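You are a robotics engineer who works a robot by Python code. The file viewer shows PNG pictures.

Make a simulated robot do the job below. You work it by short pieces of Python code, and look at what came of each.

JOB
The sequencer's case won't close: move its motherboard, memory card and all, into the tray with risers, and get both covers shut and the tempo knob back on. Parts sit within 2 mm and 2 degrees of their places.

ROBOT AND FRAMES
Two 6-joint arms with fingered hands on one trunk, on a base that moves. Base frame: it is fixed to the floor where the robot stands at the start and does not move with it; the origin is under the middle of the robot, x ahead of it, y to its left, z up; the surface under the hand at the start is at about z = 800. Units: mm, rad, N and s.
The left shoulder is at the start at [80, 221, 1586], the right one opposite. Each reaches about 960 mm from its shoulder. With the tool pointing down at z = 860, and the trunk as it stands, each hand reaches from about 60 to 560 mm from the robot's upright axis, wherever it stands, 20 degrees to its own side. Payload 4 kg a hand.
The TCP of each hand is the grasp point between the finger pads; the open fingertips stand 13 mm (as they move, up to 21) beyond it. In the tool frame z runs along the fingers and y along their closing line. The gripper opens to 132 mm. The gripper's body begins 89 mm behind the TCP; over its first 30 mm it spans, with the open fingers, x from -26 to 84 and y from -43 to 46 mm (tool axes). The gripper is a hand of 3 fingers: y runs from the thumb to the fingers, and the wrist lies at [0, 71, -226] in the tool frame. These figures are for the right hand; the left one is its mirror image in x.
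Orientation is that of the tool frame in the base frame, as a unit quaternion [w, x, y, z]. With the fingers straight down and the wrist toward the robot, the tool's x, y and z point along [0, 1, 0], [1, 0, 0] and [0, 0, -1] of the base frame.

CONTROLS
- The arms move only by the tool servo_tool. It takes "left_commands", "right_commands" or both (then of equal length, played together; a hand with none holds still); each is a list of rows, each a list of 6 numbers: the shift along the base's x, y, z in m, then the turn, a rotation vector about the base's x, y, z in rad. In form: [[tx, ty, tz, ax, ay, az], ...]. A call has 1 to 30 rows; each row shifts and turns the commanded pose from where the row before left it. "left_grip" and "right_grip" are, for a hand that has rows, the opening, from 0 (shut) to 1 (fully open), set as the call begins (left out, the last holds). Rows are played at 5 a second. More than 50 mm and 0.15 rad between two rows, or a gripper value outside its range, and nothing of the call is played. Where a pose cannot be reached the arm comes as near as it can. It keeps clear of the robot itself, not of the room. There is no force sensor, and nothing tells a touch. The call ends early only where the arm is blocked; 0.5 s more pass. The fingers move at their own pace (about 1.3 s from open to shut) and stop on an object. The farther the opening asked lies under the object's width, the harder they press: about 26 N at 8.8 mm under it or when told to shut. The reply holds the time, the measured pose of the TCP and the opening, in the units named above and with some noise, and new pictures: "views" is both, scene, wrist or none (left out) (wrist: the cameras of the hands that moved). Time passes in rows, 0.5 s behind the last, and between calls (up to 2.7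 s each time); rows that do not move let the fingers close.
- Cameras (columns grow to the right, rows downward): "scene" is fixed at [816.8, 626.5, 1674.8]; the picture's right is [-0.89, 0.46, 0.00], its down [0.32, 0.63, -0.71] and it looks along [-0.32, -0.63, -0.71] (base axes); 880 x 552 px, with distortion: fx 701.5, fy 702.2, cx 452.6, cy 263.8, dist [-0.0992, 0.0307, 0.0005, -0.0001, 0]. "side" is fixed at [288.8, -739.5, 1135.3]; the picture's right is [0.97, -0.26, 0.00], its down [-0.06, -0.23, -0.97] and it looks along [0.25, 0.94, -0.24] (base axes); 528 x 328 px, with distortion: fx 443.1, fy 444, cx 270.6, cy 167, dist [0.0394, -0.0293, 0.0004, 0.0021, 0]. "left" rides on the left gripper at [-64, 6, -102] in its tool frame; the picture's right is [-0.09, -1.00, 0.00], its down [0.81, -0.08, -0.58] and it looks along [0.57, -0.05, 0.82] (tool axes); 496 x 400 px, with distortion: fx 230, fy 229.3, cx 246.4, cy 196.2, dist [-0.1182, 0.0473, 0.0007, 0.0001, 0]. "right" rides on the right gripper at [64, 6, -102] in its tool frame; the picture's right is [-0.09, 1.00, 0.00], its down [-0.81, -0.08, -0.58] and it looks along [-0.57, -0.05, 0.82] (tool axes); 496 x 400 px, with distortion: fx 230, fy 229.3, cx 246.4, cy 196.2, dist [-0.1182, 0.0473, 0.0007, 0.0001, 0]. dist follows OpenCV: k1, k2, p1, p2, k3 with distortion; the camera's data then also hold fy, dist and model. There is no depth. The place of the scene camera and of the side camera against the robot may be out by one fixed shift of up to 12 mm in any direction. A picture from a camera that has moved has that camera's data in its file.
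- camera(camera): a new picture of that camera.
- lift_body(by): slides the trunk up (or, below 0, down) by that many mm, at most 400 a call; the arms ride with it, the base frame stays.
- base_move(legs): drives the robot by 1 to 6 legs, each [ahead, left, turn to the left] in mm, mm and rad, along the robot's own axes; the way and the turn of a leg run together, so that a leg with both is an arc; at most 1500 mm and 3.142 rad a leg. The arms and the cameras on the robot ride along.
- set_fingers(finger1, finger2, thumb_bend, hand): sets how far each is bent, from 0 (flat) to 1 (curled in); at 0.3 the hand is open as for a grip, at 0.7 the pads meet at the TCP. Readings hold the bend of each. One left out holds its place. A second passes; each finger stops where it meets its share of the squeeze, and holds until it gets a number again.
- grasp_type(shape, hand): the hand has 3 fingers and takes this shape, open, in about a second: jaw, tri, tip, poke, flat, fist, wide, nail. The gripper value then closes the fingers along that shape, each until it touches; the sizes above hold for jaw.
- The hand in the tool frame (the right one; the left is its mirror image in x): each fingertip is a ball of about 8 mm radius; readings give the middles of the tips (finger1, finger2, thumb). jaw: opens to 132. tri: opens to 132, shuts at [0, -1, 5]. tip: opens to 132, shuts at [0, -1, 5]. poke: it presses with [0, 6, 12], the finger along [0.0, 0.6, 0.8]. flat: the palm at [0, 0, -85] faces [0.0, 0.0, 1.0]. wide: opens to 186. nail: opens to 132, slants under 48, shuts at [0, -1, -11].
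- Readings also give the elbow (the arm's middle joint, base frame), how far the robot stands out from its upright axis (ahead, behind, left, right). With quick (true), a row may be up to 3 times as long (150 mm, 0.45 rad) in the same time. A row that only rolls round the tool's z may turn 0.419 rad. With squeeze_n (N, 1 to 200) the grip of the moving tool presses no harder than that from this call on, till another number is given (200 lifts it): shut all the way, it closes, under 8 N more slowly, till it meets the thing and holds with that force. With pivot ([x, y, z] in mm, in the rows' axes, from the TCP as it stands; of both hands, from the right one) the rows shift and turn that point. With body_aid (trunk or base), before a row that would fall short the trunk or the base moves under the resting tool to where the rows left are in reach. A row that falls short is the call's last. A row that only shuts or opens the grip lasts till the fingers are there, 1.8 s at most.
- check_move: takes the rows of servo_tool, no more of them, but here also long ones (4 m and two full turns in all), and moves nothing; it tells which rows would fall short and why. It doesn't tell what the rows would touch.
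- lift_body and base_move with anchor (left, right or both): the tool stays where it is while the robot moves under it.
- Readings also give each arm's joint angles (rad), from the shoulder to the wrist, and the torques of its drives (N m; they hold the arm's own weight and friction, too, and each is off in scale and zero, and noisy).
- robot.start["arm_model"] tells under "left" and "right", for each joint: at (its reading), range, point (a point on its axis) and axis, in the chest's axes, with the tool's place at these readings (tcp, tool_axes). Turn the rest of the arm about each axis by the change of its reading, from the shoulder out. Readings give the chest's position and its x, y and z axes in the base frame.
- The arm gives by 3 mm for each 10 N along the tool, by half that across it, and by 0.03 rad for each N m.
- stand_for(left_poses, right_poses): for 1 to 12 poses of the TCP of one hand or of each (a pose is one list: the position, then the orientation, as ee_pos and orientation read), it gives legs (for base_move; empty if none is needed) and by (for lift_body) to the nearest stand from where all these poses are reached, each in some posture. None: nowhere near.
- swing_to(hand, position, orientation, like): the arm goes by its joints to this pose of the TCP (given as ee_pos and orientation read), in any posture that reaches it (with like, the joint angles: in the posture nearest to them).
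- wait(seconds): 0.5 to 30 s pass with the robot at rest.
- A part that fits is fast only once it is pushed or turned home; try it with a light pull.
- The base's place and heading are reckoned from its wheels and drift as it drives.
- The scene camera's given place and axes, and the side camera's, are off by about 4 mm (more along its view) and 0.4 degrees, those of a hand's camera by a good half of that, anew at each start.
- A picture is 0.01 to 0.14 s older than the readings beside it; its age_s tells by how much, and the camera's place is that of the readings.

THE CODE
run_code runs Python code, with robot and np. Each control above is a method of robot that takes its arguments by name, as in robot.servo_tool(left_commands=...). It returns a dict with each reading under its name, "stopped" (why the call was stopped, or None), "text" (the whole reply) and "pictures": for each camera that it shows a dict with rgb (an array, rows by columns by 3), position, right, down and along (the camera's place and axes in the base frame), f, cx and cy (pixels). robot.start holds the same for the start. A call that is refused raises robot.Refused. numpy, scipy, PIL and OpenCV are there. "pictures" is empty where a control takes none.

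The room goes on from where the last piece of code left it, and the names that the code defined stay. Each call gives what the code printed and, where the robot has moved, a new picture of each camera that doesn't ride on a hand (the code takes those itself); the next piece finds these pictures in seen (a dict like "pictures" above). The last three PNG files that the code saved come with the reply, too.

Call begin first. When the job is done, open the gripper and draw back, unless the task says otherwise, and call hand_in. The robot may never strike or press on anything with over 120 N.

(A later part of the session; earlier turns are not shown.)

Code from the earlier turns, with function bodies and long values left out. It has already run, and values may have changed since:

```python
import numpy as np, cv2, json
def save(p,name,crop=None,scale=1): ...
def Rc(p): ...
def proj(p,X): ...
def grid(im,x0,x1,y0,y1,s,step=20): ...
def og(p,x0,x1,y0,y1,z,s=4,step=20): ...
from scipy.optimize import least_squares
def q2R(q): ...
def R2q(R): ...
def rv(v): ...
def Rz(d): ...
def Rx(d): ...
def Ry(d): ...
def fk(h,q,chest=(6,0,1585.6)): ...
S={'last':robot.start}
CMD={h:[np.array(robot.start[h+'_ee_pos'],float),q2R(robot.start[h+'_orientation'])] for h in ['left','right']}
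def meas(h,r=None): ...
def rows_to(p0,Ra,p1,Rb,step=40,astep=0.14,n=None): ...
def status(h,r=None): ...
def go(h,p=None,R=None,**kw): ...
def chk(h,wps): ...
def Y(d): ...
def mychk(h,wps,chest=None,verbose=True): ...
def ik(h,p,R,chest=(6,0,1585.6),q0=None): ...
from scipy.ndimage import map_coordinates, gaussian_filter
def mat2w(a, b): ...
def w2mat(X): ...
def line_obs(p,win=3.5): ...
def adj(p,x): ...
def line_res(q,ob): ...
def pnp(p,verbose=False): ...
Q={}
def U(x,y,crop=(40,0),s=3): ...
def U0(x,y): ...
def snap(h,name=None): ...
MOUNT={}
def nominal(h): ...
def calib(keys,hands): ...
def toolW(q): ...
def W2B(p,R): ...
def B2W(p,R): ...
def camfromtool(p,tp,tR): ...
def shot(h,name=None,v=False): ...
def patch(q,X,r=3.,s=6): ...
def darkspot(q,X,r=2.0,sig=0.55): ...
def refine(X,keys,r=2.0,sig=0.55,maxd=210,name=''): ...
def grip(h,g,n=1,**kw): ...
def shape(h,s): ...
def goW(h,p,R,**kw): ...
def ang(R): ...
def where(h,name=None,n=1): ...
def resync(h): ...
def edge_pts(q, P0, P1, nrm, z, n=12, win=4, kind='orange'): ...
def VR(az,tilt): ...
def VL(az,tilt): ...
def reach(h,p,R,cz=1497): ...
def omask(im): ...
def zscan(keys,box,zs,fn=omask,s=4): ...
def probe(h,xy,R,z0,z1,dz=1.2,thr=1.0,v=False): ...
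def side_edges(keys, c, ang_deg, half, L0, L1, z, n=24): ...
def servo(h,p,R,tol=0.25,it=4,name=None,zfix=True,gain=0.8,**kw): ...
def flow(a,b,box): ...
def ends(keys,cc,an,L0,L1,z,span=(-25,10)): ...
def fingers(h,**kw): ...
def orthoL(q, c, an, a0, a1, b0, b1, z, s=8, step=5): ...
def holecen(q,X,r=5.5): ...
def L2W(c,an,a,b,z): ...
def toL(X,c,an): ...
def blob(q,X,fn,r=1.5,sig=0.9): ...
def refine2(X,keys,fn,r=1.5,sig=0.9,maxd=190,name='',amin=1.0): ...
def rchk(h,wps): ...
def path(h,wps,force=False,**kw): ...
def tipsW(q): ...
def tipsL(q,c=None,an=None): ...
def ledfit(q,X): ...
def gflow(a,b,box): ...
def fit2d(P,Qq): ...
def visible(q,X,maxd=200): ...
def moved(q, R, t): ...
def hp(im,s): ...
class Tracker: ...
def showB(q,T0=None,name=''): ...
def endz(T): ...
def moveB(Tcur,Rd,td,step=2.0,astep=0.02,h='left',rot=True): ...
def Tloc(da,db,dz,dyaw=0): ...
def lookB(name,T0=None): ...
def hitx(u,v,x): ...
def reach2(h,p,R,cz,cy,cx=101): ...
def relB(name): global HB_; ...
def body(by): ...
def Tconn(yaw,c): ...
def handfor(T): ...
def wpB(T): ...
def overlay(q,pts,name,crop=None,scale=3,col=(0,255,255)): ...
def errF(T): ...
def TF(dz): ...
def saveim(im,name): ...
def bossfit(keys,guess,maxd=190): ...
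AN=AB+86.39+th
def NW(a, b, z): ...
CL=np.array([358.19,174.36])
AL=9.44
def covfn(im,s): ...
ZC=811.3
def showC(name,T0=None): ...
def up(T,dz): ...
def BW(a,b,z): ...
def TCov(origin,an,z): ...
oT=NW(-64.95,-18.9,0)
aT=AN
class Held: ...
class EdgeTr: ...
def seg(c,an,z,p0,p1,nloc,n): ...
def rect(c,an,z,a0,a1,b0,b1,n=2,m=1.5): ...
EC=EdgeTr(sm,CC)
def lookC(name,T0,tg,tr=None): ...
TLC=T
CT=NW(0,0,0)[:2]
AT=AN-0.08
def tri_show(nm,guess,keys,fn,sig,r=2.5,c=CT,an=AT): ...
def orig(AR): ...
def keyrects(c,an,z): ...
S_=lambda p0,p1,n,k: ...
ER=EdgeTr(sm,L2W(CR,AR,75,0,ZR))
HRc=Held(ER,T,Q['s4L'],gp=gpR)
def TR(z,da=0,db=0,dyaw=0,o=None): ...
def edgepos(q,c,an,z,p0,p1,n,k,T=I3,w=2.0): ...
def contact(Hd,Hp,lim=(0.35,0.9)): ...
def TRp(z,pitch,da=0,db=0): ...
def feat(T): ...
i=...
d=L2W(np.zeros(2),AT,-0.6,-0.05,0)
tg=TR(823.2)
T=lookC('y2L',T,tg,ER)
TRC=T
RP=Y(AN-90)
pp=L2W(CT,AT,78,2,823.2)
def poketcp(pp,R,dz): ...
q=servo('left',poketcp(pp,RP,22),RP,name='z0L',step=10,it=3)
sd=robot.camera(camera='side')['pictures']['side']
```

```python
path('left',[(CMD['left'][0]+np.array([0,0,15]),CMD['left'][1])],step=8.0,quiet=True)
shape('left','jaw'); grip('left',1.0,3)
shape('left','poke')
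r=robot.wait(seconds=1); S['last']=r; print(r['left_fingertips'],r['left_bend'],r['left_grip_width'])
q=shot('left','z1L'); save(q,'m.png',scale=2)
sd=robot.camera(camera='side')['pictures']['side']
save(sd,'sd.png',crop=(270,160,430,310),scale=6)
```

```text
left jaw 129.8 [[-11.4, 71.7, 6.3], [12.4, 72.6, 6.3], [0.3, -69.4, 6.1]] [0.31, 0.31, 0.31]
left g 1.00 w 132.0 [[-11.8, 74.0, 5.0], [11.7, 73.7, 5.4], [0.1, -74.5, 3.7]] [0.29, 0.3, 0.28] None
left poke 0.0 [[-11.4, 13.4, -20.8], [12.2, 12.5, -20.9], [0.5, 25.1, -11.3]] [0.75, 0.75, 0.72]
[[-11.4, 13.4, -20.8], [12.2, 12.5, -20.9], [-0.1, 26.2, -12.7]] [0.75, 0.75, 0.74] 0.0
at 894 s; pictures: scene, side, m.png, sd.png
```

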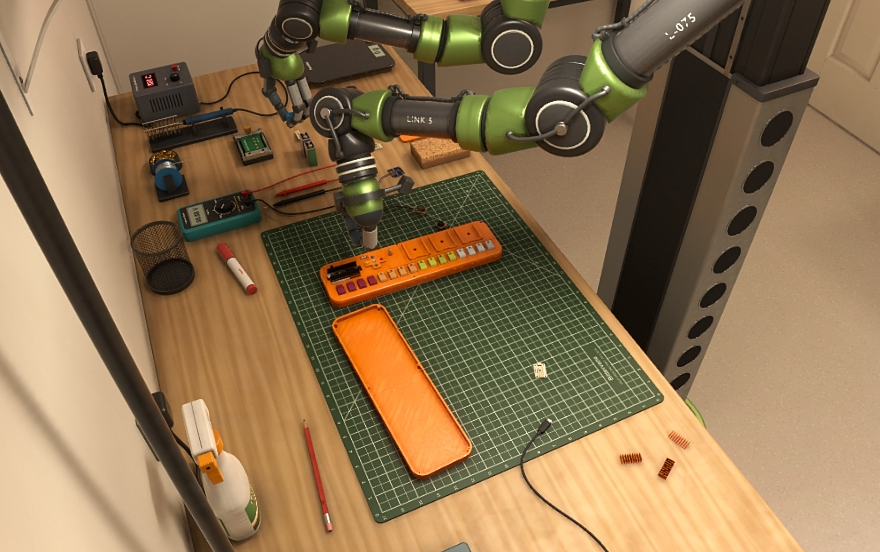

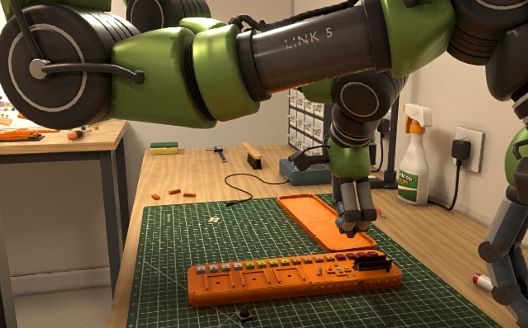

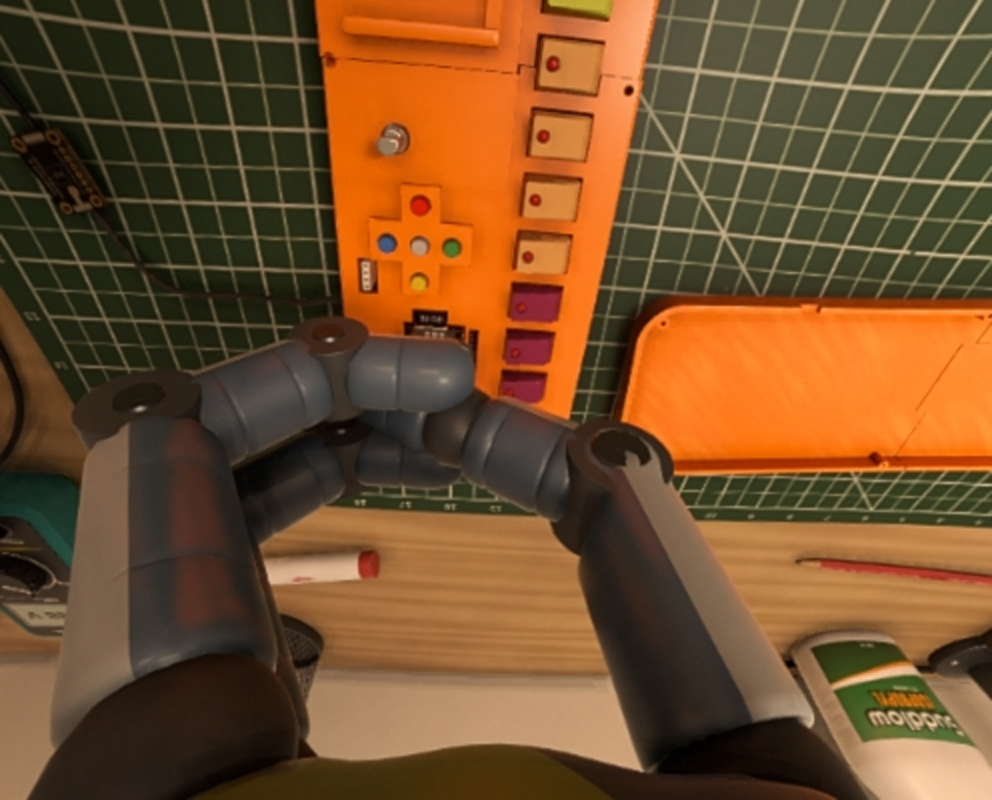

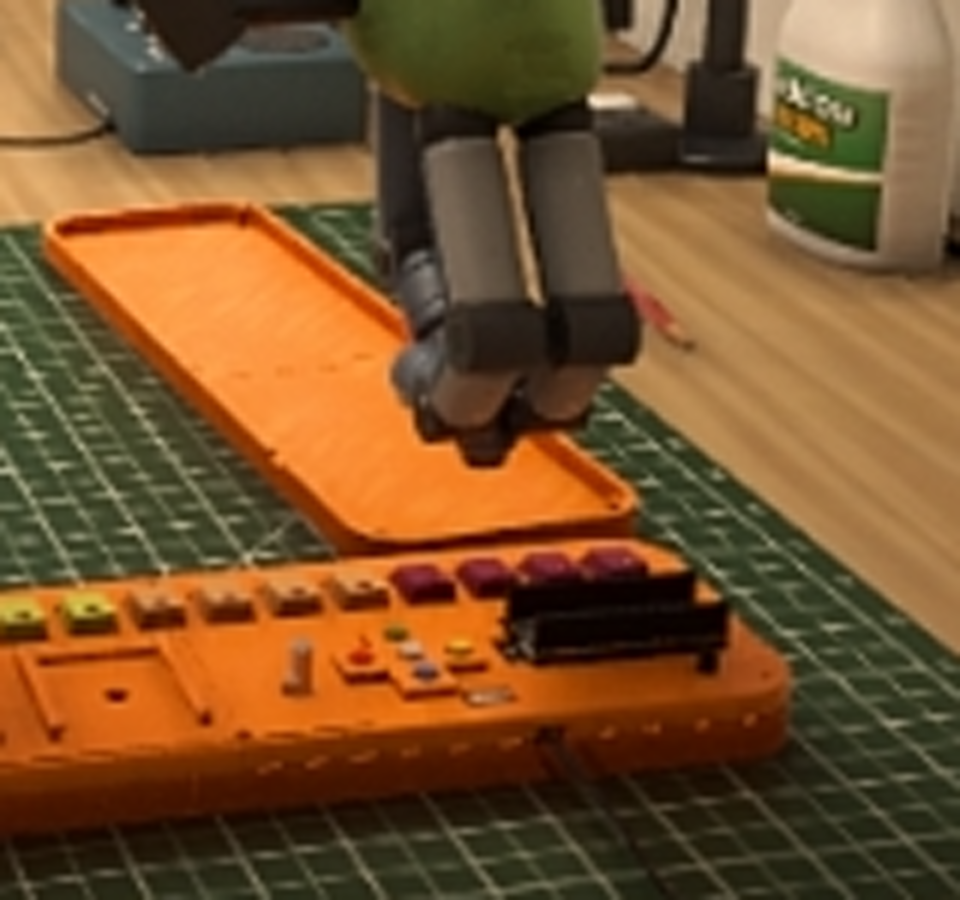

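```python
shape('left','jaw'); grip('left',1.0,2); shape('left','nail'); grip('left',0.175,3)
RPn=Y(AN-90)@Rx(-0.8)
pp=L2W(CT,AT,61.1,-13.3,835)
q=servo('left',pp,RPn,name='z2L',step=10,it=3)
pp[2]=827; q=servo('left',pp,RPn,name='z2L',step=4,it=2)
print(np.round([np.r_[toL(t,CT,AT),t[2]] for t in tipsW(q)],1))
tg=TR(823.2)
for z in (823,820.5,817.8):
    pp[2]=z; goW('left',pp,RPn,quiet=True,step=1.5)
    T=lookC('z3L',TRC,tg,ER); print(z,S['last']['left_fingertips'])
save(Q['z3L'],'m.png',scale=2)
pp[2]=826; goW('left',pp,RPn,quiet=True,step=2)
T=lookC('z4L',TRC,tg,ER); feat(T)
pp[2]=850; goW('left',pp,RPn,quiet=True,step=8)
```

```text
left jaw 131.2 [[-12.0, 69.5, 8.0], [11.9, 68.8, 6.8], [-0.2, -70.4, 7.0]] [0.33, 0.33, 0.3]
left g 1.00 w 131.4 [[-12.3, 73.1, 5.0], [12.5, 73.4, 5.6], [-0.1, -75.1, 4.3]] [0.3, 0.3, 0.3] None
left nail 131.4 [[-12.3, 73.1, 5.0], [12.5, 73.4, 5.6], [-0.1, -75.1, 4.3]] [0.3, 0.3, 0.3]
left g 0.17 w 23.2 [[-12.5, 18.7, -11.2], [11.4, 19.1, -10.7], [0.0, -20.2, -11.3]] [0.69, 0.69, 0.48] None
left at [ 545.06 -180.99  834.69] err [-0.47 -0.11  0.31] [-0.16 -0.39 -0.33] off [1.4 0.2 2. ] n 700
left at [ 545.18 -181.07  827.09] err [-0.58 -0.02 -0.09] [0.02 0.   0.18] off [1.8 0.4 2. ] n 627
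[[ 49.1 -31.8 838.6]
 [ 73.  -32.2 838.1]
 [ 61.7   7.1 838.1]]
z3L tcp [ 545.9 -181.4  823.3] err [ 0.36  0.02 -0.07] rot [ 0.05 -0.02  0.14] (100, 0.185)
823 [[-12.5, 18.7, -11.2], [11.4, 19.1, -10.7], [0.0, -20.2, -11.3]]
z3L tcp [ 545.7 -181.3  822.2] err [ 0.36  0.01 -0.16] rot [0.26 0.03 0.2 ] (100, 0.158)
820.5 [[-12.5, 18.7, -11.2], [11.4, 19.1, -10.7], [0.0, -20.2, -11.3]]
z3L tcp [ 545.8 -181.9  821.9] err [ 0.37  0.03 -0.19] rot [0.26 0.07 0.22] (102, 0.177)
817.8 [[-12.5, 18.7, -11.2], [11.4, 19.1, -10.7], [-0.7, -21.3, -12.0]]
z4L tcp [ 546.1 -181.1  826.4] err [ 0.37 -0.25 -0.06] rot [0.15 0.02 0.2 ] (94, 0.137)
     seam/shaft/win0/win1 (da,db,z): [[0.46, -0.45, 823.1], [0.48, -0.38, 823.1], [0.43, -0.17, 823.1], [0.43, 0.02, 823.1]]
at 912 s; pictures: scene, side, m.png
```

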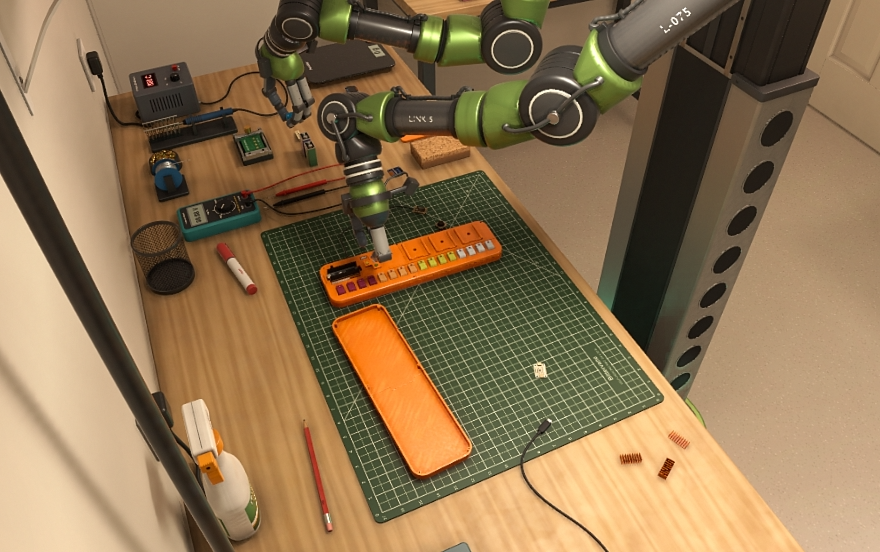

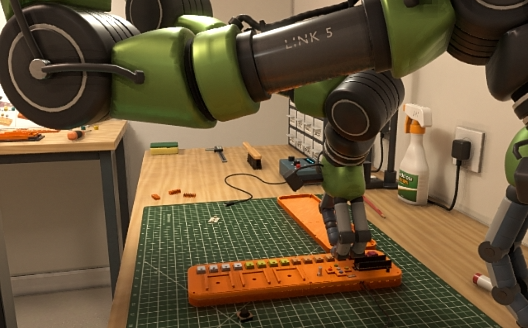

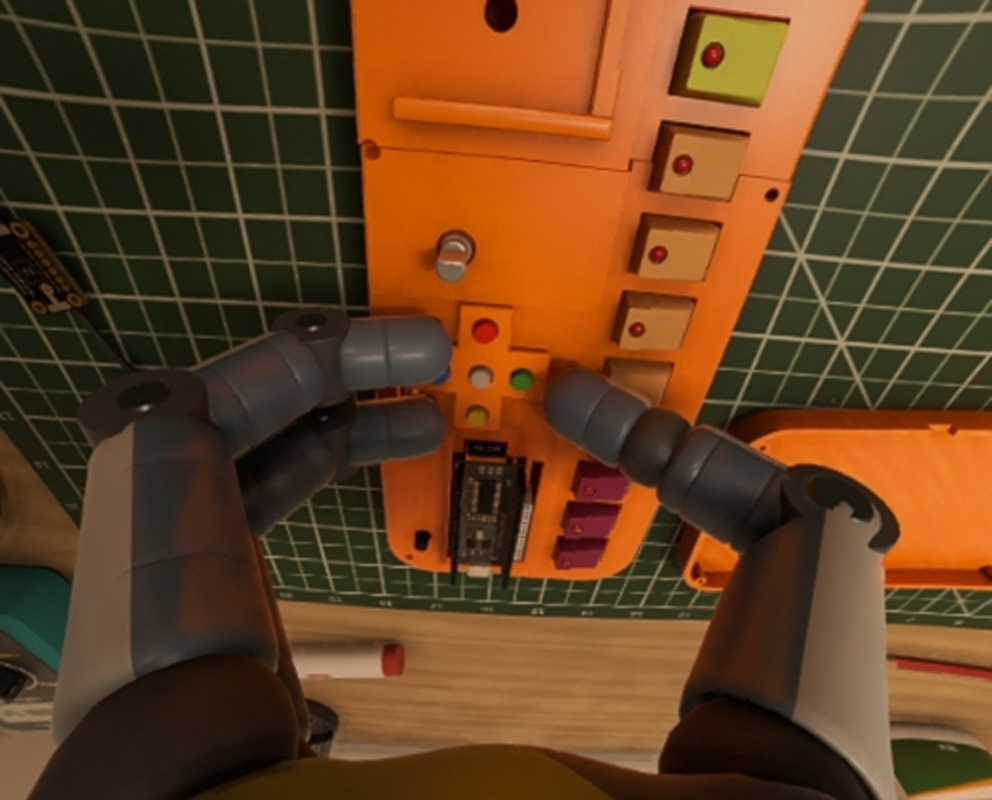

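```python
TRC=T
goW('left',(480,-175,865),Y(-140),quiet=True,step=25)
RPl=Y(AN-180)@Rx(-0.8)
pp=TLC[0]@L2W(CL,AL,-24.8-0.5,1.0,ZC)+TLC[1]; pp[2]=838
q=servo('left',pp,RPl,name='z5L',step=25,it=3)
pp[2]=828; q=servo('left',pp,RPl,name='z5L',step=4,it=2)
tg=TCov(oT,aT,823.2)
for z in (823.5,821,818.3):
    pp[2]=z; goW('left',pp,RPl,quiet=True,step=1.5)
    T=lookC('z6L',TLC,tg,EC)
pp[2]=827; goW('left',pp,RPl,quiet=True,step=2)
TLC=lookC('z7L',TLC,tg,EC)
pp[2]=862; goW('left',pp,RPl,quiet=True,step=8)
grip('left',0.9,1)
for nm,p,yw in [('k0L',(505,-245,862),-183),('k1L',(500,-200,862),-183),('k2L',(545,-205,862),-140),('k3L',(560,-185,862),-95)]:
    goW('left',p,Y(yw),quiet=True,step=30)
    q=shot('left',nm); print(nm,q['ok'],toolW(q)[0].round(1),np.round(toL(q['position'],CT,AT),1))
ims=[np.hstack([orthoL(Q[k],CT,AT,20,42,-36,-14,z,14,2) for k in ['k0L','k1L','k2L','k3L','z3L']]) for z in (834,835.5,837)]
saveim(np.vstack(ims),'o.png')
```

```text
left at [ 394.03 -175.84  838.26] err [-0.35  0.31 -0.26] [-0.18  0.02  0.03] off [ 1.9 -0.8  2.2] n 751
left at [ 393.88 -176.23  828.32] err [-0.19  0.7  -0.32] [ 0.19 -0.26 -0.  ] off [ 1.6 -0.6  2.3] n 689
z6L tcp [ 393.9 -176.6  824.6] err [ 0.41 -0.13 -0.12] rot [0.03 0.3  0.02] (81, 0.167)
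z6L tcp [ 394.  -175.6  822.5] err [ 0.37 -0.07 -0.06] rot [0.31 0.21 0.05] (79, 0.156)
z6L tcp [ 394.6 -175.7  822. ] err [ 0.34 -0.15 -0.15] rot [0.12 0.27 0.03] (80, 0.162)
z7L tcp [ 394.1 -175.6  827.7] err [ 0.38 -0.14 -0.07] rot [0.11 0.29 0.02] (78, 0.147)
left g 0.90 w 117.8 [[-11.4, 67.7, 5.1], [12.0, 67.0, 4.6], [-0.1, -69.2, 4.5]] [0.34, 0.34, 0.34] None
k0L True [ 503.7 -246.1  863. ] [ 17.9 -16.4]
k1L True [ 499.6 -198.8  863. ] [10.5 30.5]
k2L True [ 546.4 -205.8  862.2] [16.   5.3]
k3L True [ 561.1 -186.2  862.2] [ 13.5 -21.6]
at 937 s; pictures: scene, side, o.png
```

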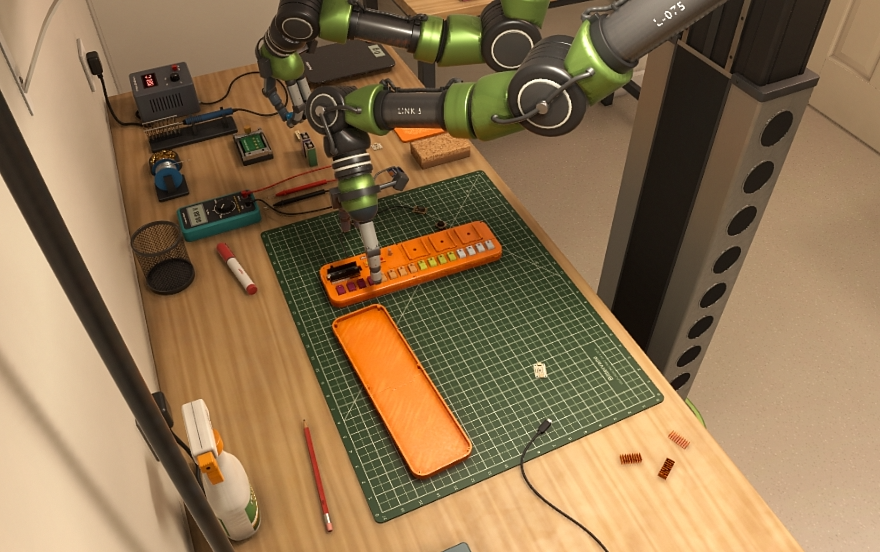

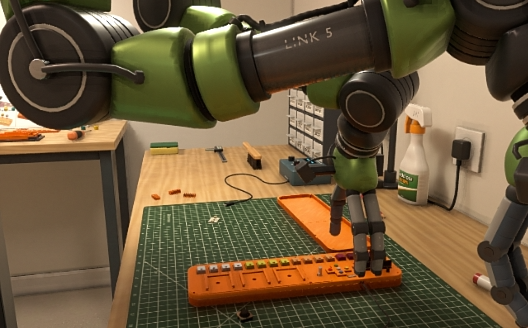

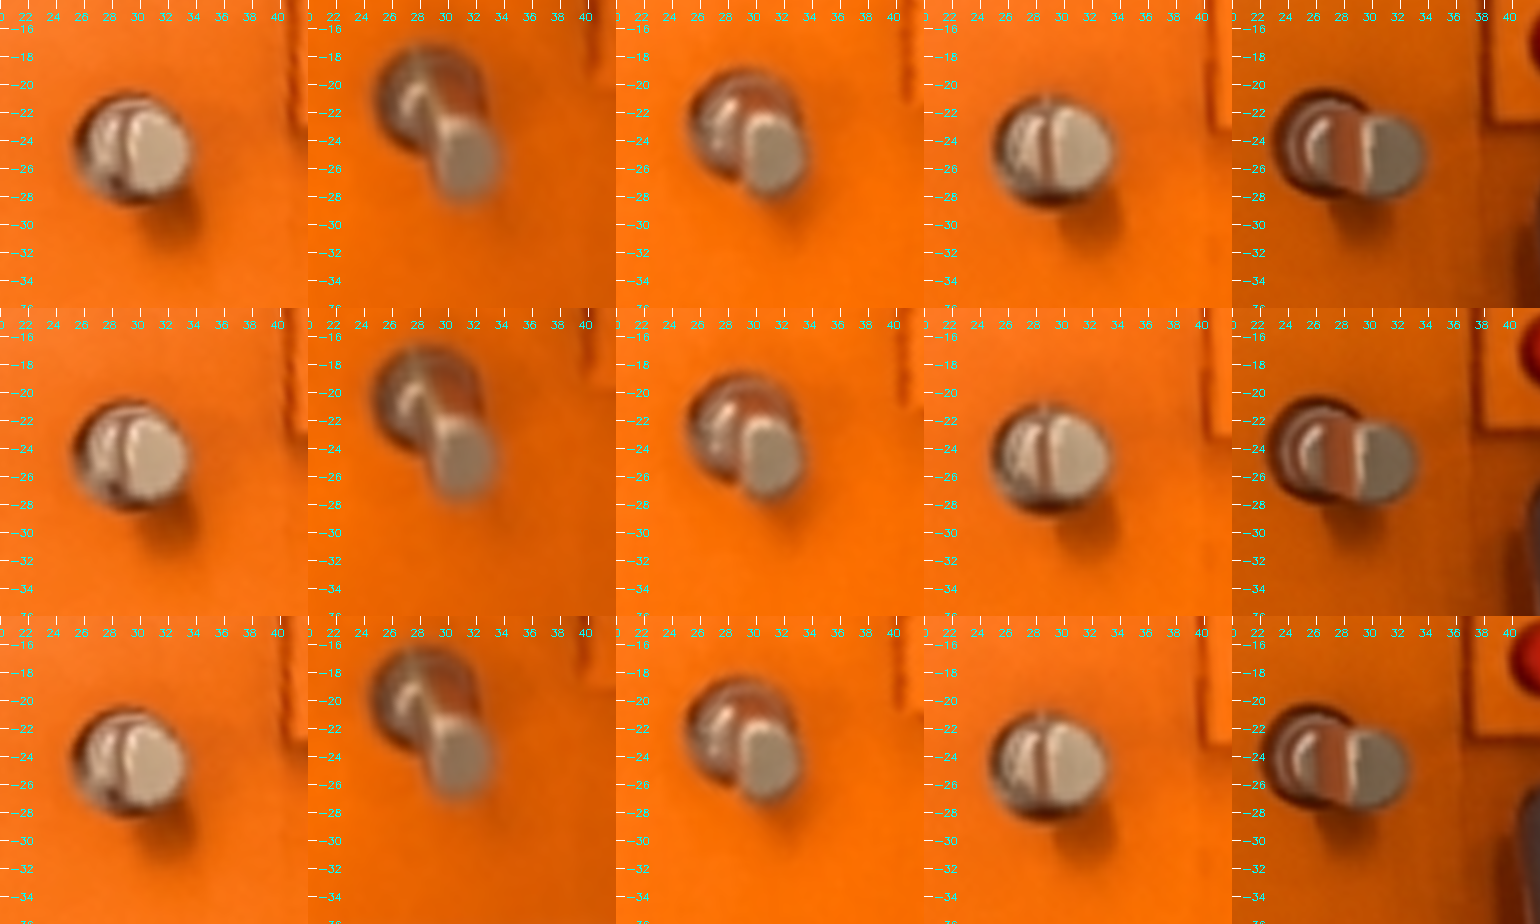

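```python
SH=L2W(CT,AT,30.4,-24.8,835.0); print(SH)
goW('left',(520,-120,920),Y(-120),quiet=True)
goW('left',(480,80,930),Y(-160),quiet=True)
q=shot('right','kn_now')
print(q['ok'],S['last']['right_fingertips'],S['last']['right_grip_width'],S['last']['right_joint angles'])
ims=[cv2.resize(np.asarray(Q[k]['rgb'])[140:260,190:310],None,fx=4.3,fy=4.3,interpolation=cv2.INTER_CUBIC) for k in ['g_knob','knob_air','kn_now']]
saveim(np.hstack(ims),'o.png')
save(q,'m.png',scale=2)
print(toolW(Q['g_knob']))
```

```text
[ 513.18893223 -190.4883133   835.        ]
True [[11.5, 14.1, 4.8], [-11.6, 10.8, 3.5], [0.6, -13.6, 4.0]] 10.3 [0.435, 0.061, 0.0, 1.761, -0.401, -1.255, -2.508]
(array([587.50727198,  21.12604787, 839.07386884]), array([[ 0.02069993, -0.99978446, -0.00159537],
       [-0.99978391, -0.02069682, -0.00194116],
       [ 0.00190772,  0.00163521, -0.99999684]]))
at 941 s; pictures: scene, side, o.png, m.png
```

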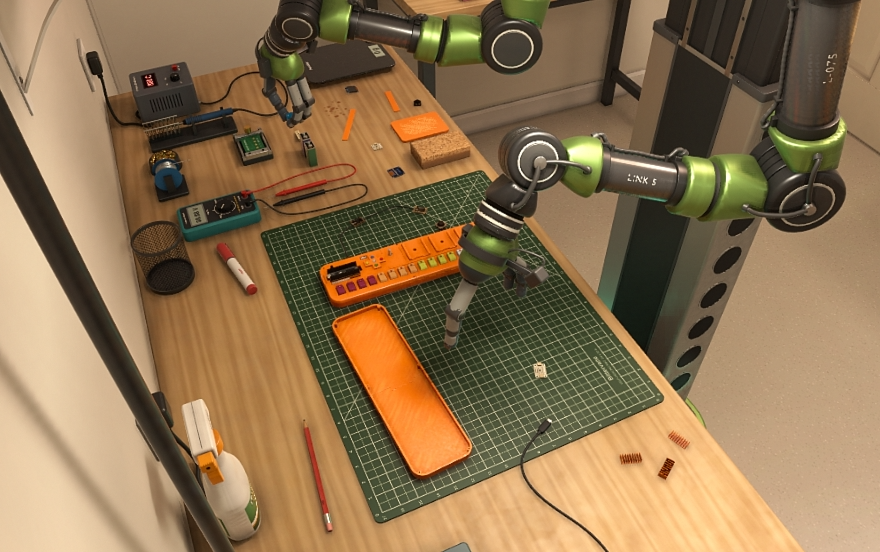

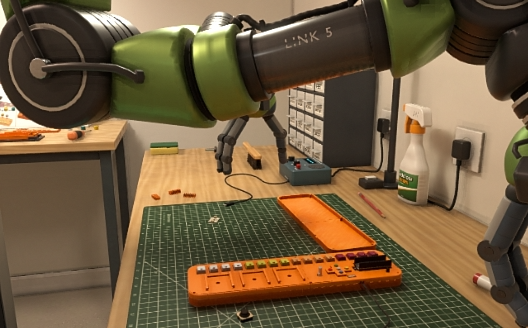

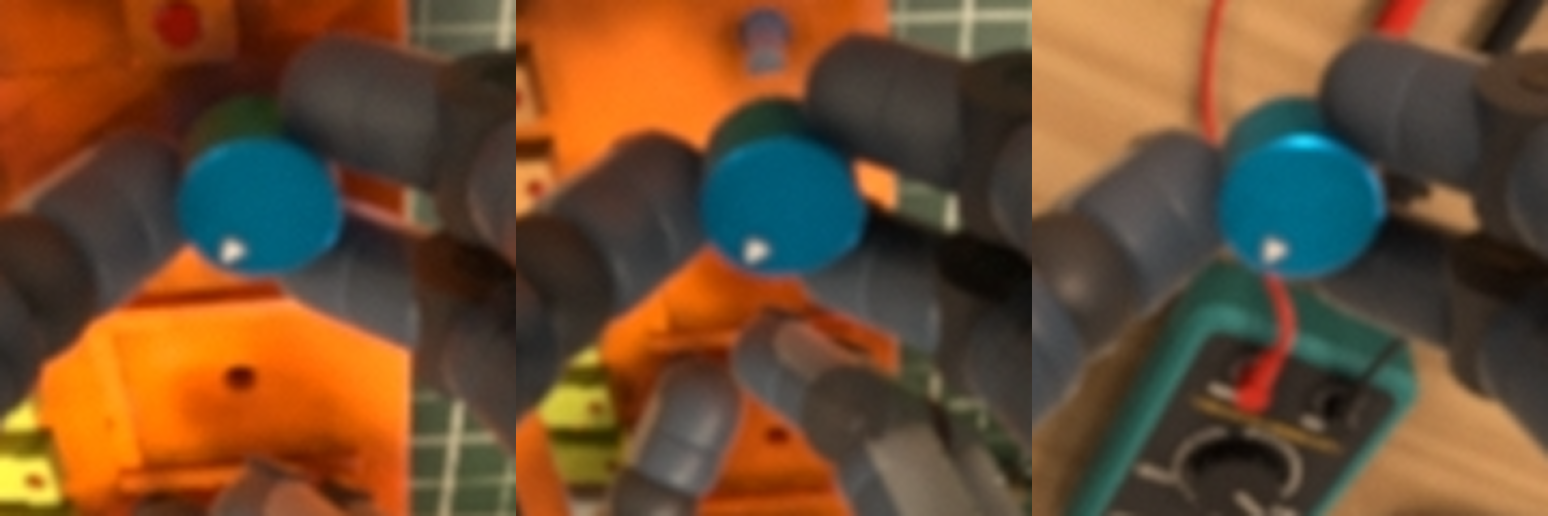

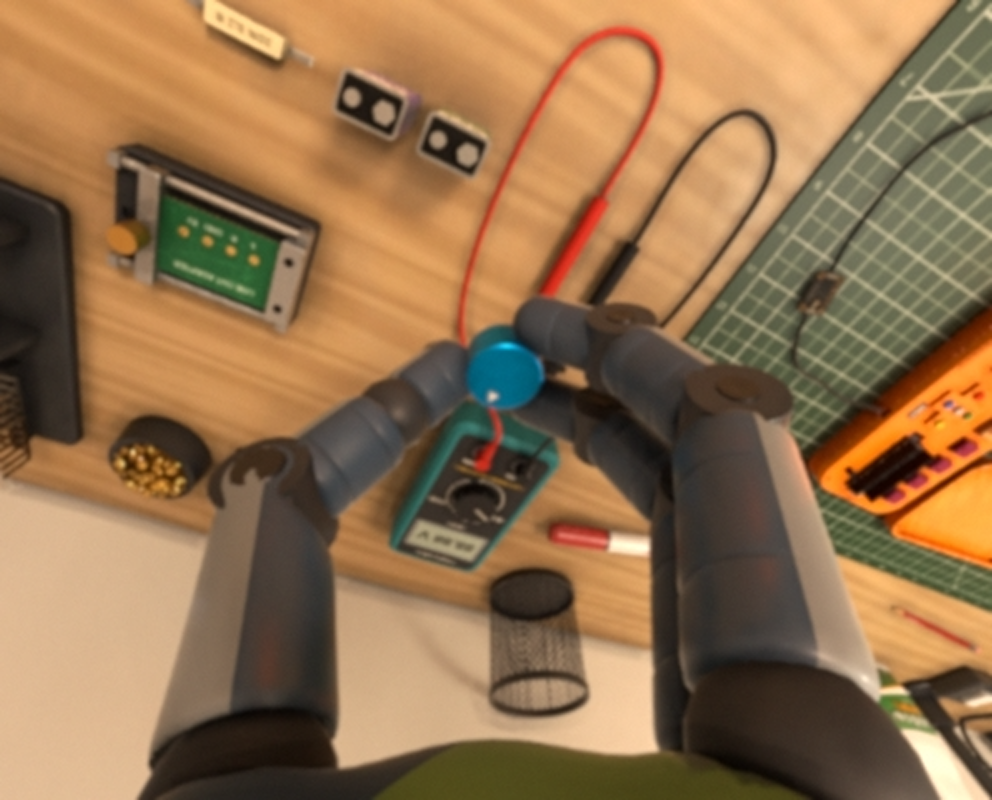

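```python
def toolcam(q):
    p,R=toolW(q); return moved(q,R,p)   # camera expressed in the tool frame
def knobfit(q,zt=-0.93,c0=(0,2.5),v=True):
    o=toolcam(q); img=np.asarray(q['rgb']).astype('f4'); B=img[...,2]-img[...,0]; Wt=img[...,0]
    c=np.array(c0,float); rad=9.8
    for it in range(3):
        P=[]
        for t_ in np.radians(np.arange(0,360,7.5)):
            n=np.array([np.cos(t_),np.sin(t_)]); u=np.arange(rad-2.5,rad+2.51,0.1)
            uv=proj(o,np.c_[c+u[:,None]*n,np.full(len(u),zt)])
            pr=gaussian_filter(map_coordinates(B,[uv[:,1],uv[:,0]],order=1),2); g=-np.gradient(pr); j=g.argmax()
            if 2<j<len(u)-3 and g[j]>2: P.append(c+u[j]*n)
        P=np.array(P); so=least_squares(lambda x:np.linalg.norm(P-x[:2],axis=1)-x[2],np.r_[c,rad],loss='cauchy',f_scale=0.15); c=so.x[:2]; rad=so.x[2]
    g=np.mgrid[-9:9:0.1,-9:9:0.1].reshape(2,-1).T; g=g[np.linalg.norm(g,axis=1)<9.0]
    uv=proj(o,np.c_[c+g,np.full(len(g),zt)]); w=map_coordinates(Wt,[uv[:,1],uv[:,0]],order=1); w=np.clip(w-0.5*w.max(),0,None)
    pt=(g*w[:,None]).sum(0)/w.sum(); an=np.degrees(np.arctan2(pt[1],pt[0]))
    if v: print('centre',c.round(2),'r',rad.round(2),'pointer',pt.round(2),'abs',(c+pt).round(2),'ang',an.round(1),'n',len(P))
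    return c,rad,an
for k in ['g_knob','knob_air','kn_now']: knobfit(Q[k])
p0=CMD['right'][0]
wps=[(np.array([600,-430,960.]),Y(y_)) for y_ in (90,45,0,-45,-93.8)]+[(np.array([513,-190,900.]),Y(-93.8)),(np.array([513,-190,836.]),Y(-93.8))]
print(rchk('right',wps))
for p,R in wps:
    e,m,qq=reach2('right',p,R,1494,-50); print(p,round(e,1),round(m,2),qq.round(2))
```

```text
centre [0.02 2.05] r 10.02 pointer [-5.83 -4.  ] abs [-5.81 -1.96] ang -145.5 n 48
centre [0.01 2.99] r 10.1 pointer [-5.87 -3.95] abs [-5.86 -0.96] ang -146.1 n 48
centre [0.11 3.25] r 10.15 pointer [-5.91 -3.92] abs [-5.81 -0.67] ang -146.5 n 48
(False, 'right hand would fall short: row 5, 6, 7, 8, 9, 10, 11, 12, 13, 14, 15, 16, 17, 18 (row 5: joint 5 at its end (1 is at the shoulder); short by 2.0 mm and 0.157 rad; another posture of the arm reaches the last pose; with body_aid the robot looks for a place from which the rows are in reach)\nright fingertips at the last pose, as now bent (base frame): [[523.0, -204.0, 830.0], [500.0, -200.0, 831.0], [513.0, -176.0, 831.0]]')
[ 600. -430.  960.] 0.0 0.35 [ 0.2   0.15  0.    1.7  -0.68 -1.65 -1.9 ]
[ 600. -430.  960.] 25.5 0.0 [ 0.24  0.27  0.    1.49 -0.67 -2.01 -1.27]
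[ 600. -430.  960.] 90.1 0.0 [ 0.31  1.03  0.    0.03 -0.21 -1.92 -0.29]
[ 600. -430.  960.] 93.4 0.0 [ 0.42  0.93  0.    0.23  0.25 -2.01  0.38]
[ 600. -430.  960.] 5.8 0.0 [ 0.5   0.26  0.    1.53  0.7  -2.01  1.39]
[ 513. -190.  900.] 0.0 0.4 [-0.03 -0.13  0.    1.84  0.69 -1.61  1.73]
[ 513. -190.  836.] 0.0 0.54 [-0.03 -0.12  0.    1.64  0.7  -1.47  1.61]
at 941 s; pictures: scene, side
```

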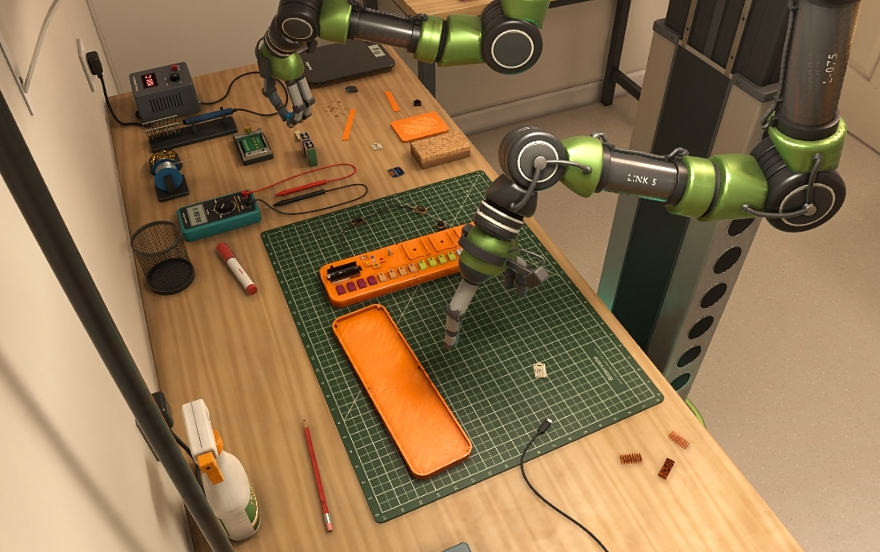

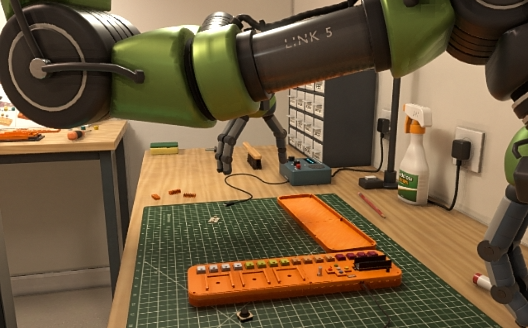

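```python
print((Ry(-25)@Y(0))[:,2])
for tilt in (20,30):
    P0=np.array([560,-330,945.])
    wps=[(P0,Y(110))]+[(P0,Ry(-tilt*f)@Y(y_)) for y_,f in ((80,0.6),(45,1),(0,1),(-45,1),(-75,0.6))]+[(np.array([530,-250,920.]),Y(-93.8)),(np.array([513,-190,880.]),Y(-93.8))]
    print(tilt,rchk('right',wps))
    print([ (round(reach2('right',p,R,1494,-50)[0],1),round(reach2('right',p,R,1494,-50)[1],2)) for p,R in wps])
```

```text
[ 0.42261826  0.         -0.90630779]
20 (False, 'right hand would fall short: row 8, 9, 10, 11, 12, 13, 14, 15, 16, 17, 18 (row 8: joint 5 at its end (1 is at the shoulder); short by 3.0 mm and 0.14 rad; another posture of the arm reaches the last pose; with body_aid the robot looks for a place from which the rows are in reach)\nright fingertips at the last pose, as now bent (base frame): [[523.0, -204.0, 874.0], [500.0, -200.0, 875.0], [513.0, -176.0, 875.0]]')
[(np.float64(0.0), np.float64(0.43)), (np.float64(0.0), np.float64(0.27)), (np.float64(0.0), np.float64(0.04)), (np.float64(44.3), np.float64(0.0)), (np.float64(23.8), np.float64(0.0)), (np.float64(0.0), np.float64(0.02)), (np.float64(0.0), np.float64(0.24)), (np.float64(0.0), np.float64(0.44))]
30 (False, 'right hand would fall short: row 12, 13 (row 12: joint 5 at its end (1 is at the shoulder); short by 2.0 mm and 0.262 rad; another posture of the arm reaches the last pose; with body_aid the robot looks for a place from which the rows are in reach)\nright fingertips at the last pose, as now bent (base frame): [[523.0, -204.0, 874.0], [500.0, -200.0, 875.0], [513.0, -176.0, 875.0]]')
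[(np.float64(0.0), np.float64(0.43)), (np.float64(0.0), np.float64(0.36)), (np.float64(0.0), np.float64(0.22)), (np.float64(3.4), np.float64(0.0)), (np.float64(0.0), np.float64(0.05)), (np.float64(0.0), np.float64(0.09)), (np.float64(0.0), np.float64(0.24)), (np.float64(0.0), np.float64(0.44))]
at 941 s; pictures: scene, side
```

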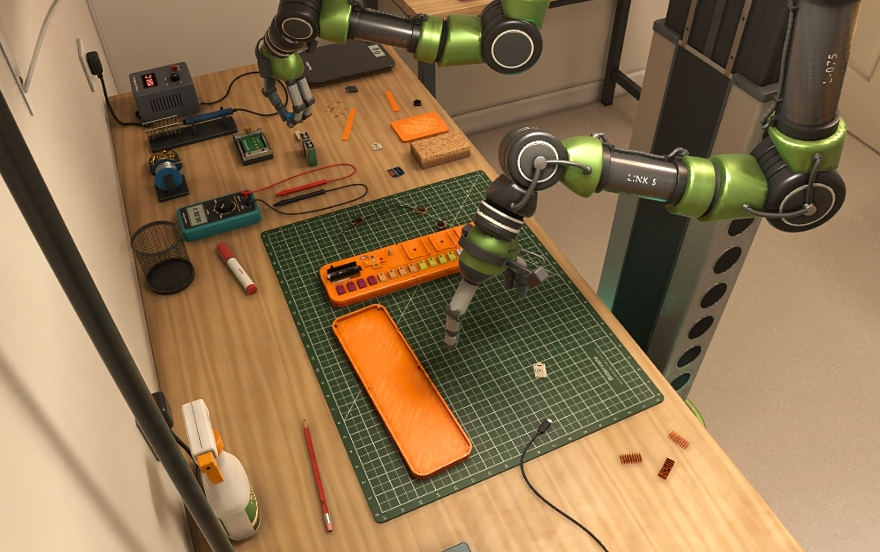

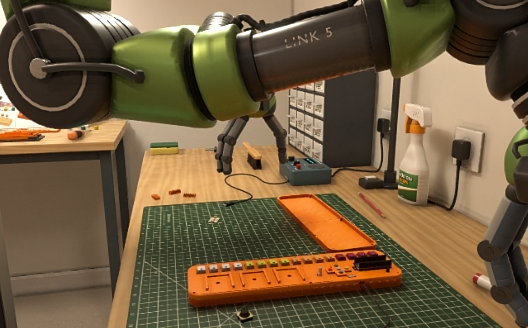

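```python
P0=np.array([580,-330,940.]); tilt=42
wps=[(P0,Y(110))]+[(P0,Ry(-tilt*f)@Y(y_)) for y_,f in ((80,0.55),(45,0.9),(0,1),(-45,1),(-75,0.65))]+[(np.array([530,-250,920.]),Y(-93.8)),(np.array([513,-190,885.]),Y(-93.8))]
ok=rchk('right',wps); print(ok)
print([ (round(reach2('right',p,R,1494,-50)[0],1),round(reach2('right',p,R,1494,-50)[1],2)) for p,R in wps])
if ok[0]:
    path('right',wps,step=20,astep=0.1,quiet=True)
    q=where('right','kn1'); knobfit(q); save(q,'m.png',scale=2)
    print(S['last']['right_joint angles'],S['last']['right_fingertips'])
```

```text
(True, 'every row is in reach\nright fingertips at the last pose, as now bent (base frame): [[523.0, -204.0, 879.0], [500.0, -200.0, 880.0], [513.0, -176.0, 880.0]]')
[(np.float64(0.0), np.float64(0.45)), (np.float64(0.0), np.float64(0.45)), (np.float64(0.0), np.float64(0.38)), (np.float64(0.0), np.float64(0.25)), (np.float64(0.0), np.float64(0.29)), (np.float64(0.0), np.float64(0.24)), (np.float64(0.0), np.float64(0.24)), (np.float64(0.0), np.float64(0.43))]
right W [ 510.94 -190.62  883.92] vs cmd [-1.32 -1.02 -0.09] [ 0.   -0.04  0.18] read-pnp [-0.2  0.6 -0. ] n 1132 w 10.3
centre [-0.71  2.84] r 10.34 pointer [-3.73 -2.85] abs [-4.44 -0.01] ang -142.6 n 44
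[-0.028, -0.143, 0.0, 1.81, 0.695, -1.583, 1.702] [[11.5, 14.1, 4.8], [-11.6, 10.8, 3.5], [0.6, -13.6, 4.0]]
at 953 s; pictures: scene, side, m.png
```

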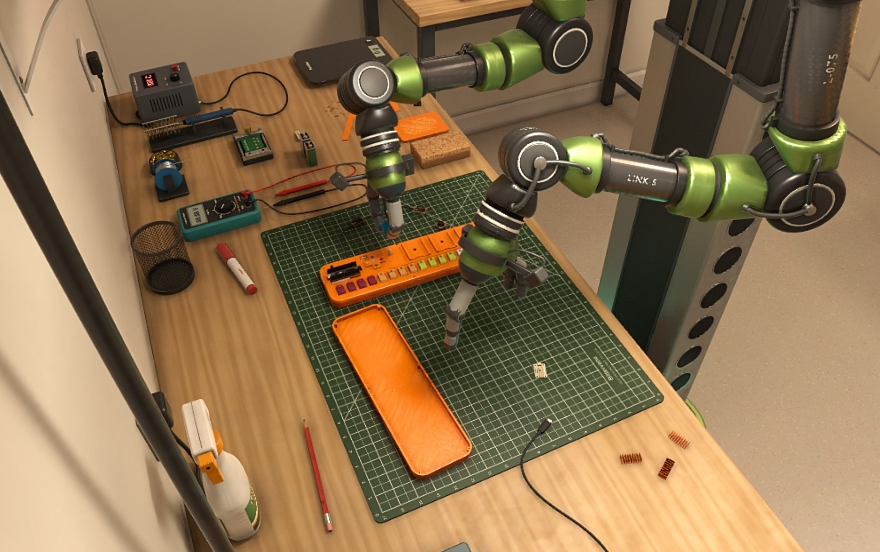

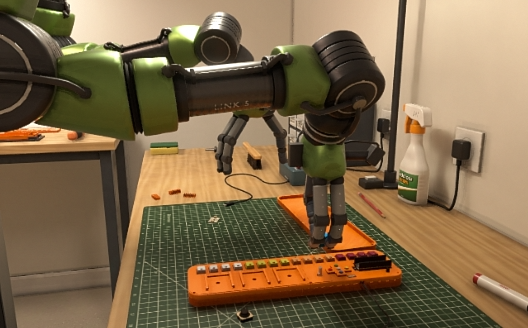

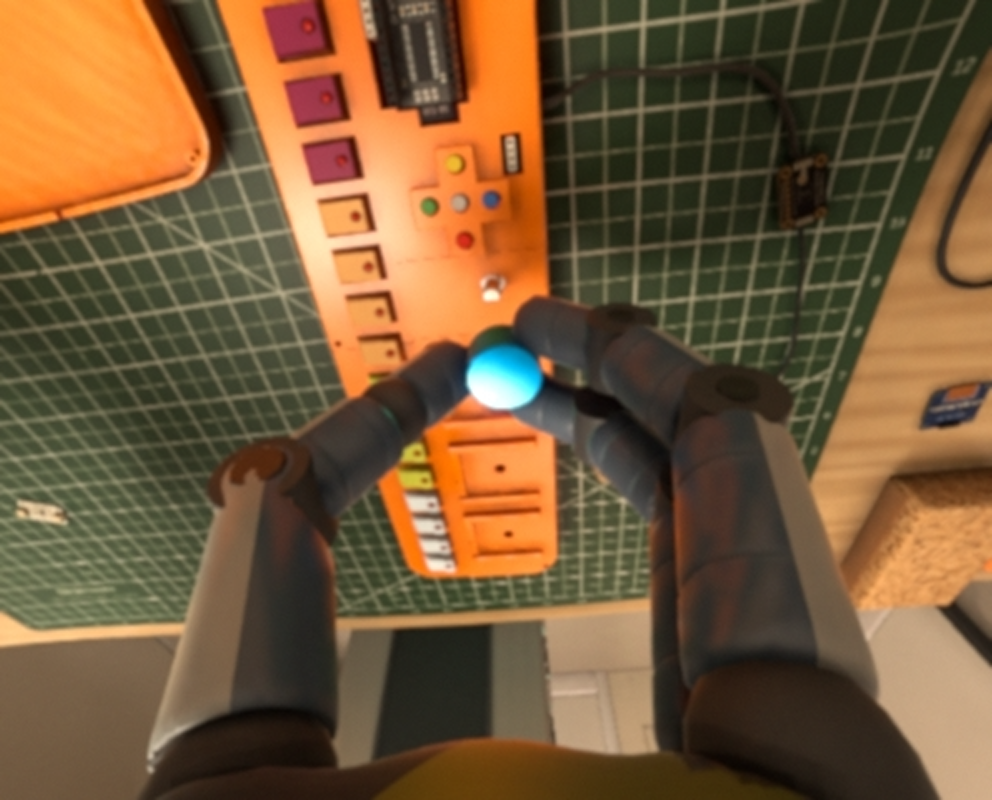

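```python
q=Q['kn1']
a=orthoL(q,CT,AT,20,70,-40,-5,835,10,2); b=orthoL(q,CT,AT,20,70,-40,-5,827.1,10,2)
ims=[cv2.resize(np.asarray(Q[k]['rgb'])[150:220,215:285],None,fx=7.15,fy=7.15,interpolation=cv2.INTER_CUBIC)[:500,:500] for k in ['kn_now','kn1']]
saveim(np.vstack([np.hstack([a,b]),np.hstack(ims)]),'o.png')
for az in (-60,-45,-90,-120):
  for tl in (35,50):
    R=VL(az,tl); t_,M=MOUNT['left']
    Rcam=R@M.T
    al=Rcam[:,2]
    cam=np.array([513,-190,845.])-al*230
    p=cam-R@t_
    e,m,qq=reach2('left',p,R,1494,-50)
    print(az,tl,'along',al.round(2),'tcp',p.round(0),'cam',cam.round(0),round(e,1),round(m,2))
```

```text
-60 35 along [ 0.52 -0.79 -0.34] tcp [ 455. -103.  877.] cam [394.  -9. 923.] 0.0 0.74
-60 50 along [ 0.54 -0.83 -0.09] tcp [452. -98. 849.] cam [388.   2. 865.] 0.0 0.74
-45 35 along [ 0.7  -0.63 -0.34] tcp [ 434. -121.  877.] cam [352. -46. 923.] 0.0 0.67
-45 50 along [ 0.74 -0.66 -0.09] tcp [ 431. -117.  849.] cam [342. -37. 865.] 0.0 0.66
-90 35 along [ 0.05 -0.94 -0.34] tcp [506. -85. 877.] cam [501.  26. 923.] 0.0 0.44
-90 50 along [ 0.05 -0.99 -0.09] tcp [506. -80. 849.] cam [501.  39. 865.] 14.0 0.0
-120 35 along [-0.42 -0.84 -0.34] tcp [560. -96. 877.] cam [610.   3. 923.] 66.5 0.0
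-120 50 along [-0.45 -0.89 -0.09] tcp [562. -92. 849.] cam [617.  14. 865.] 104.9 0.0
at 953 s; pictures: o.png
```

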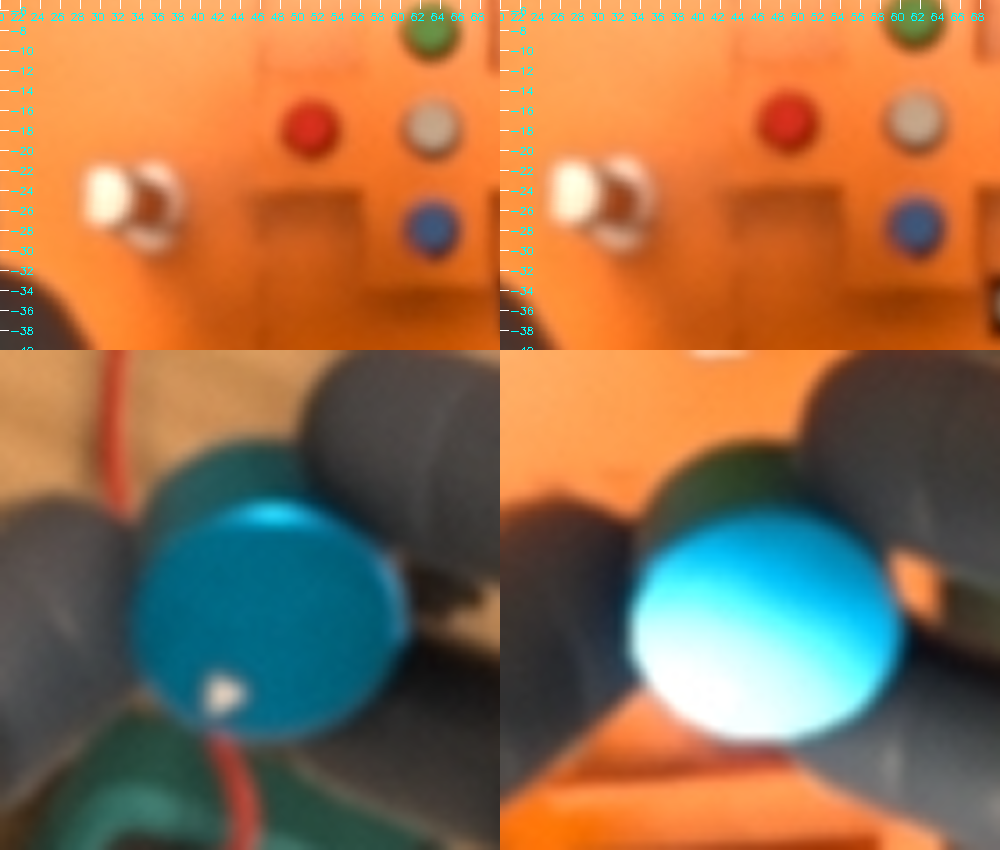

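```python
def leftview(az,tl,tgt,dist):
    R=VL(az,tl); t_,M=MOUNT['left']; al=(R@M.T)[:,2]; cam=np.array(tgt,float)-al*dist
    return cam-R@t_,R
pL,RLv=leftview(-50,38,(513,-190,842),215); print(pL)
goW('left',(430,-20,915),VL(-60,20),quiet=True)
goW('left',pL,RLv,quiet=True,step=25)
KH=np.array([0.05,3.2,-0.93])      # knob top centre in the right tool frame
YK=181.2-(-88.65)+AN-360
# pointer angle in the tool frame fell by 0.8 deg; tool z is down, so that is +0.8 deg in the world
YK-=0.8
RKn=Y(YK)
def knobtcp(ztop,d=(0,0)): return np.r_[SH[:2]+np.array(d),ztop]-RKn@KH
print(YK,knobtcp(856))
q=servo('right',knobtcp(868),RKn,name='kn2',step=8,it=3)
q=servo('right',knobtcp(856),RKn,name='kn3',step=4,it=4,gain=0.6)
ql=shot('left','kl0'); print(ql['ok'],ql['position'])
def cyl(c,z,r,n=36): return [np.r_[c[:2]+r*np.array([np.cos(t),np.sin(t)]),z] for t in np.linspace(0,2*np.pi,n,endpoint=False)]
def knobnow(q): p,R=toolW(q); return p+R@KH
kc=knobnow(q); print('knob top',kc.round(2),'vs shaft',(kc-SH)[:2].round(2))
u=proj(ql,kc)[0].astype(int)
overlay(ql,cyl(kc,kc[2],10,18)+cyl(kc,kc[2]-15,10,18)+cyl(SH,835,3,8),'ov.png',crop=(u[0]-35,u[1]-20,u[0]+35,u[1]+50),scale=12)
save(ql,'m.png',scale=2)
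save(q,'n.png',crop=(190,130,310,250),scale=6)
```

```text
[ 449.3188565  -123.22267341  864.19840506]
-94.75712542356437 [ 513.40448732 -187.29519006  855.07      ]
right at [ 513.05 -186.83  867.17] err [ 0.36 -0.47 -0.1 ] [-0.06 -0.11  0.23] off [ 1.1 -0.   0.3] n 1022
right at [ 513.31 -187.61  855.1 ] err [ 0.1   0.32 -0.03] [ 0.14  0.22 -0.3 ] off [ 0.4 -0.6  0.9] n 981
True [371.86504116 -40.48254448 905.00888616]
knob top [ 513.11 -190.81  856.03] vs shaft [-0.08 -0.32]
at 963 s; pictures: scene, side, ov.png, m.png, n.png
```

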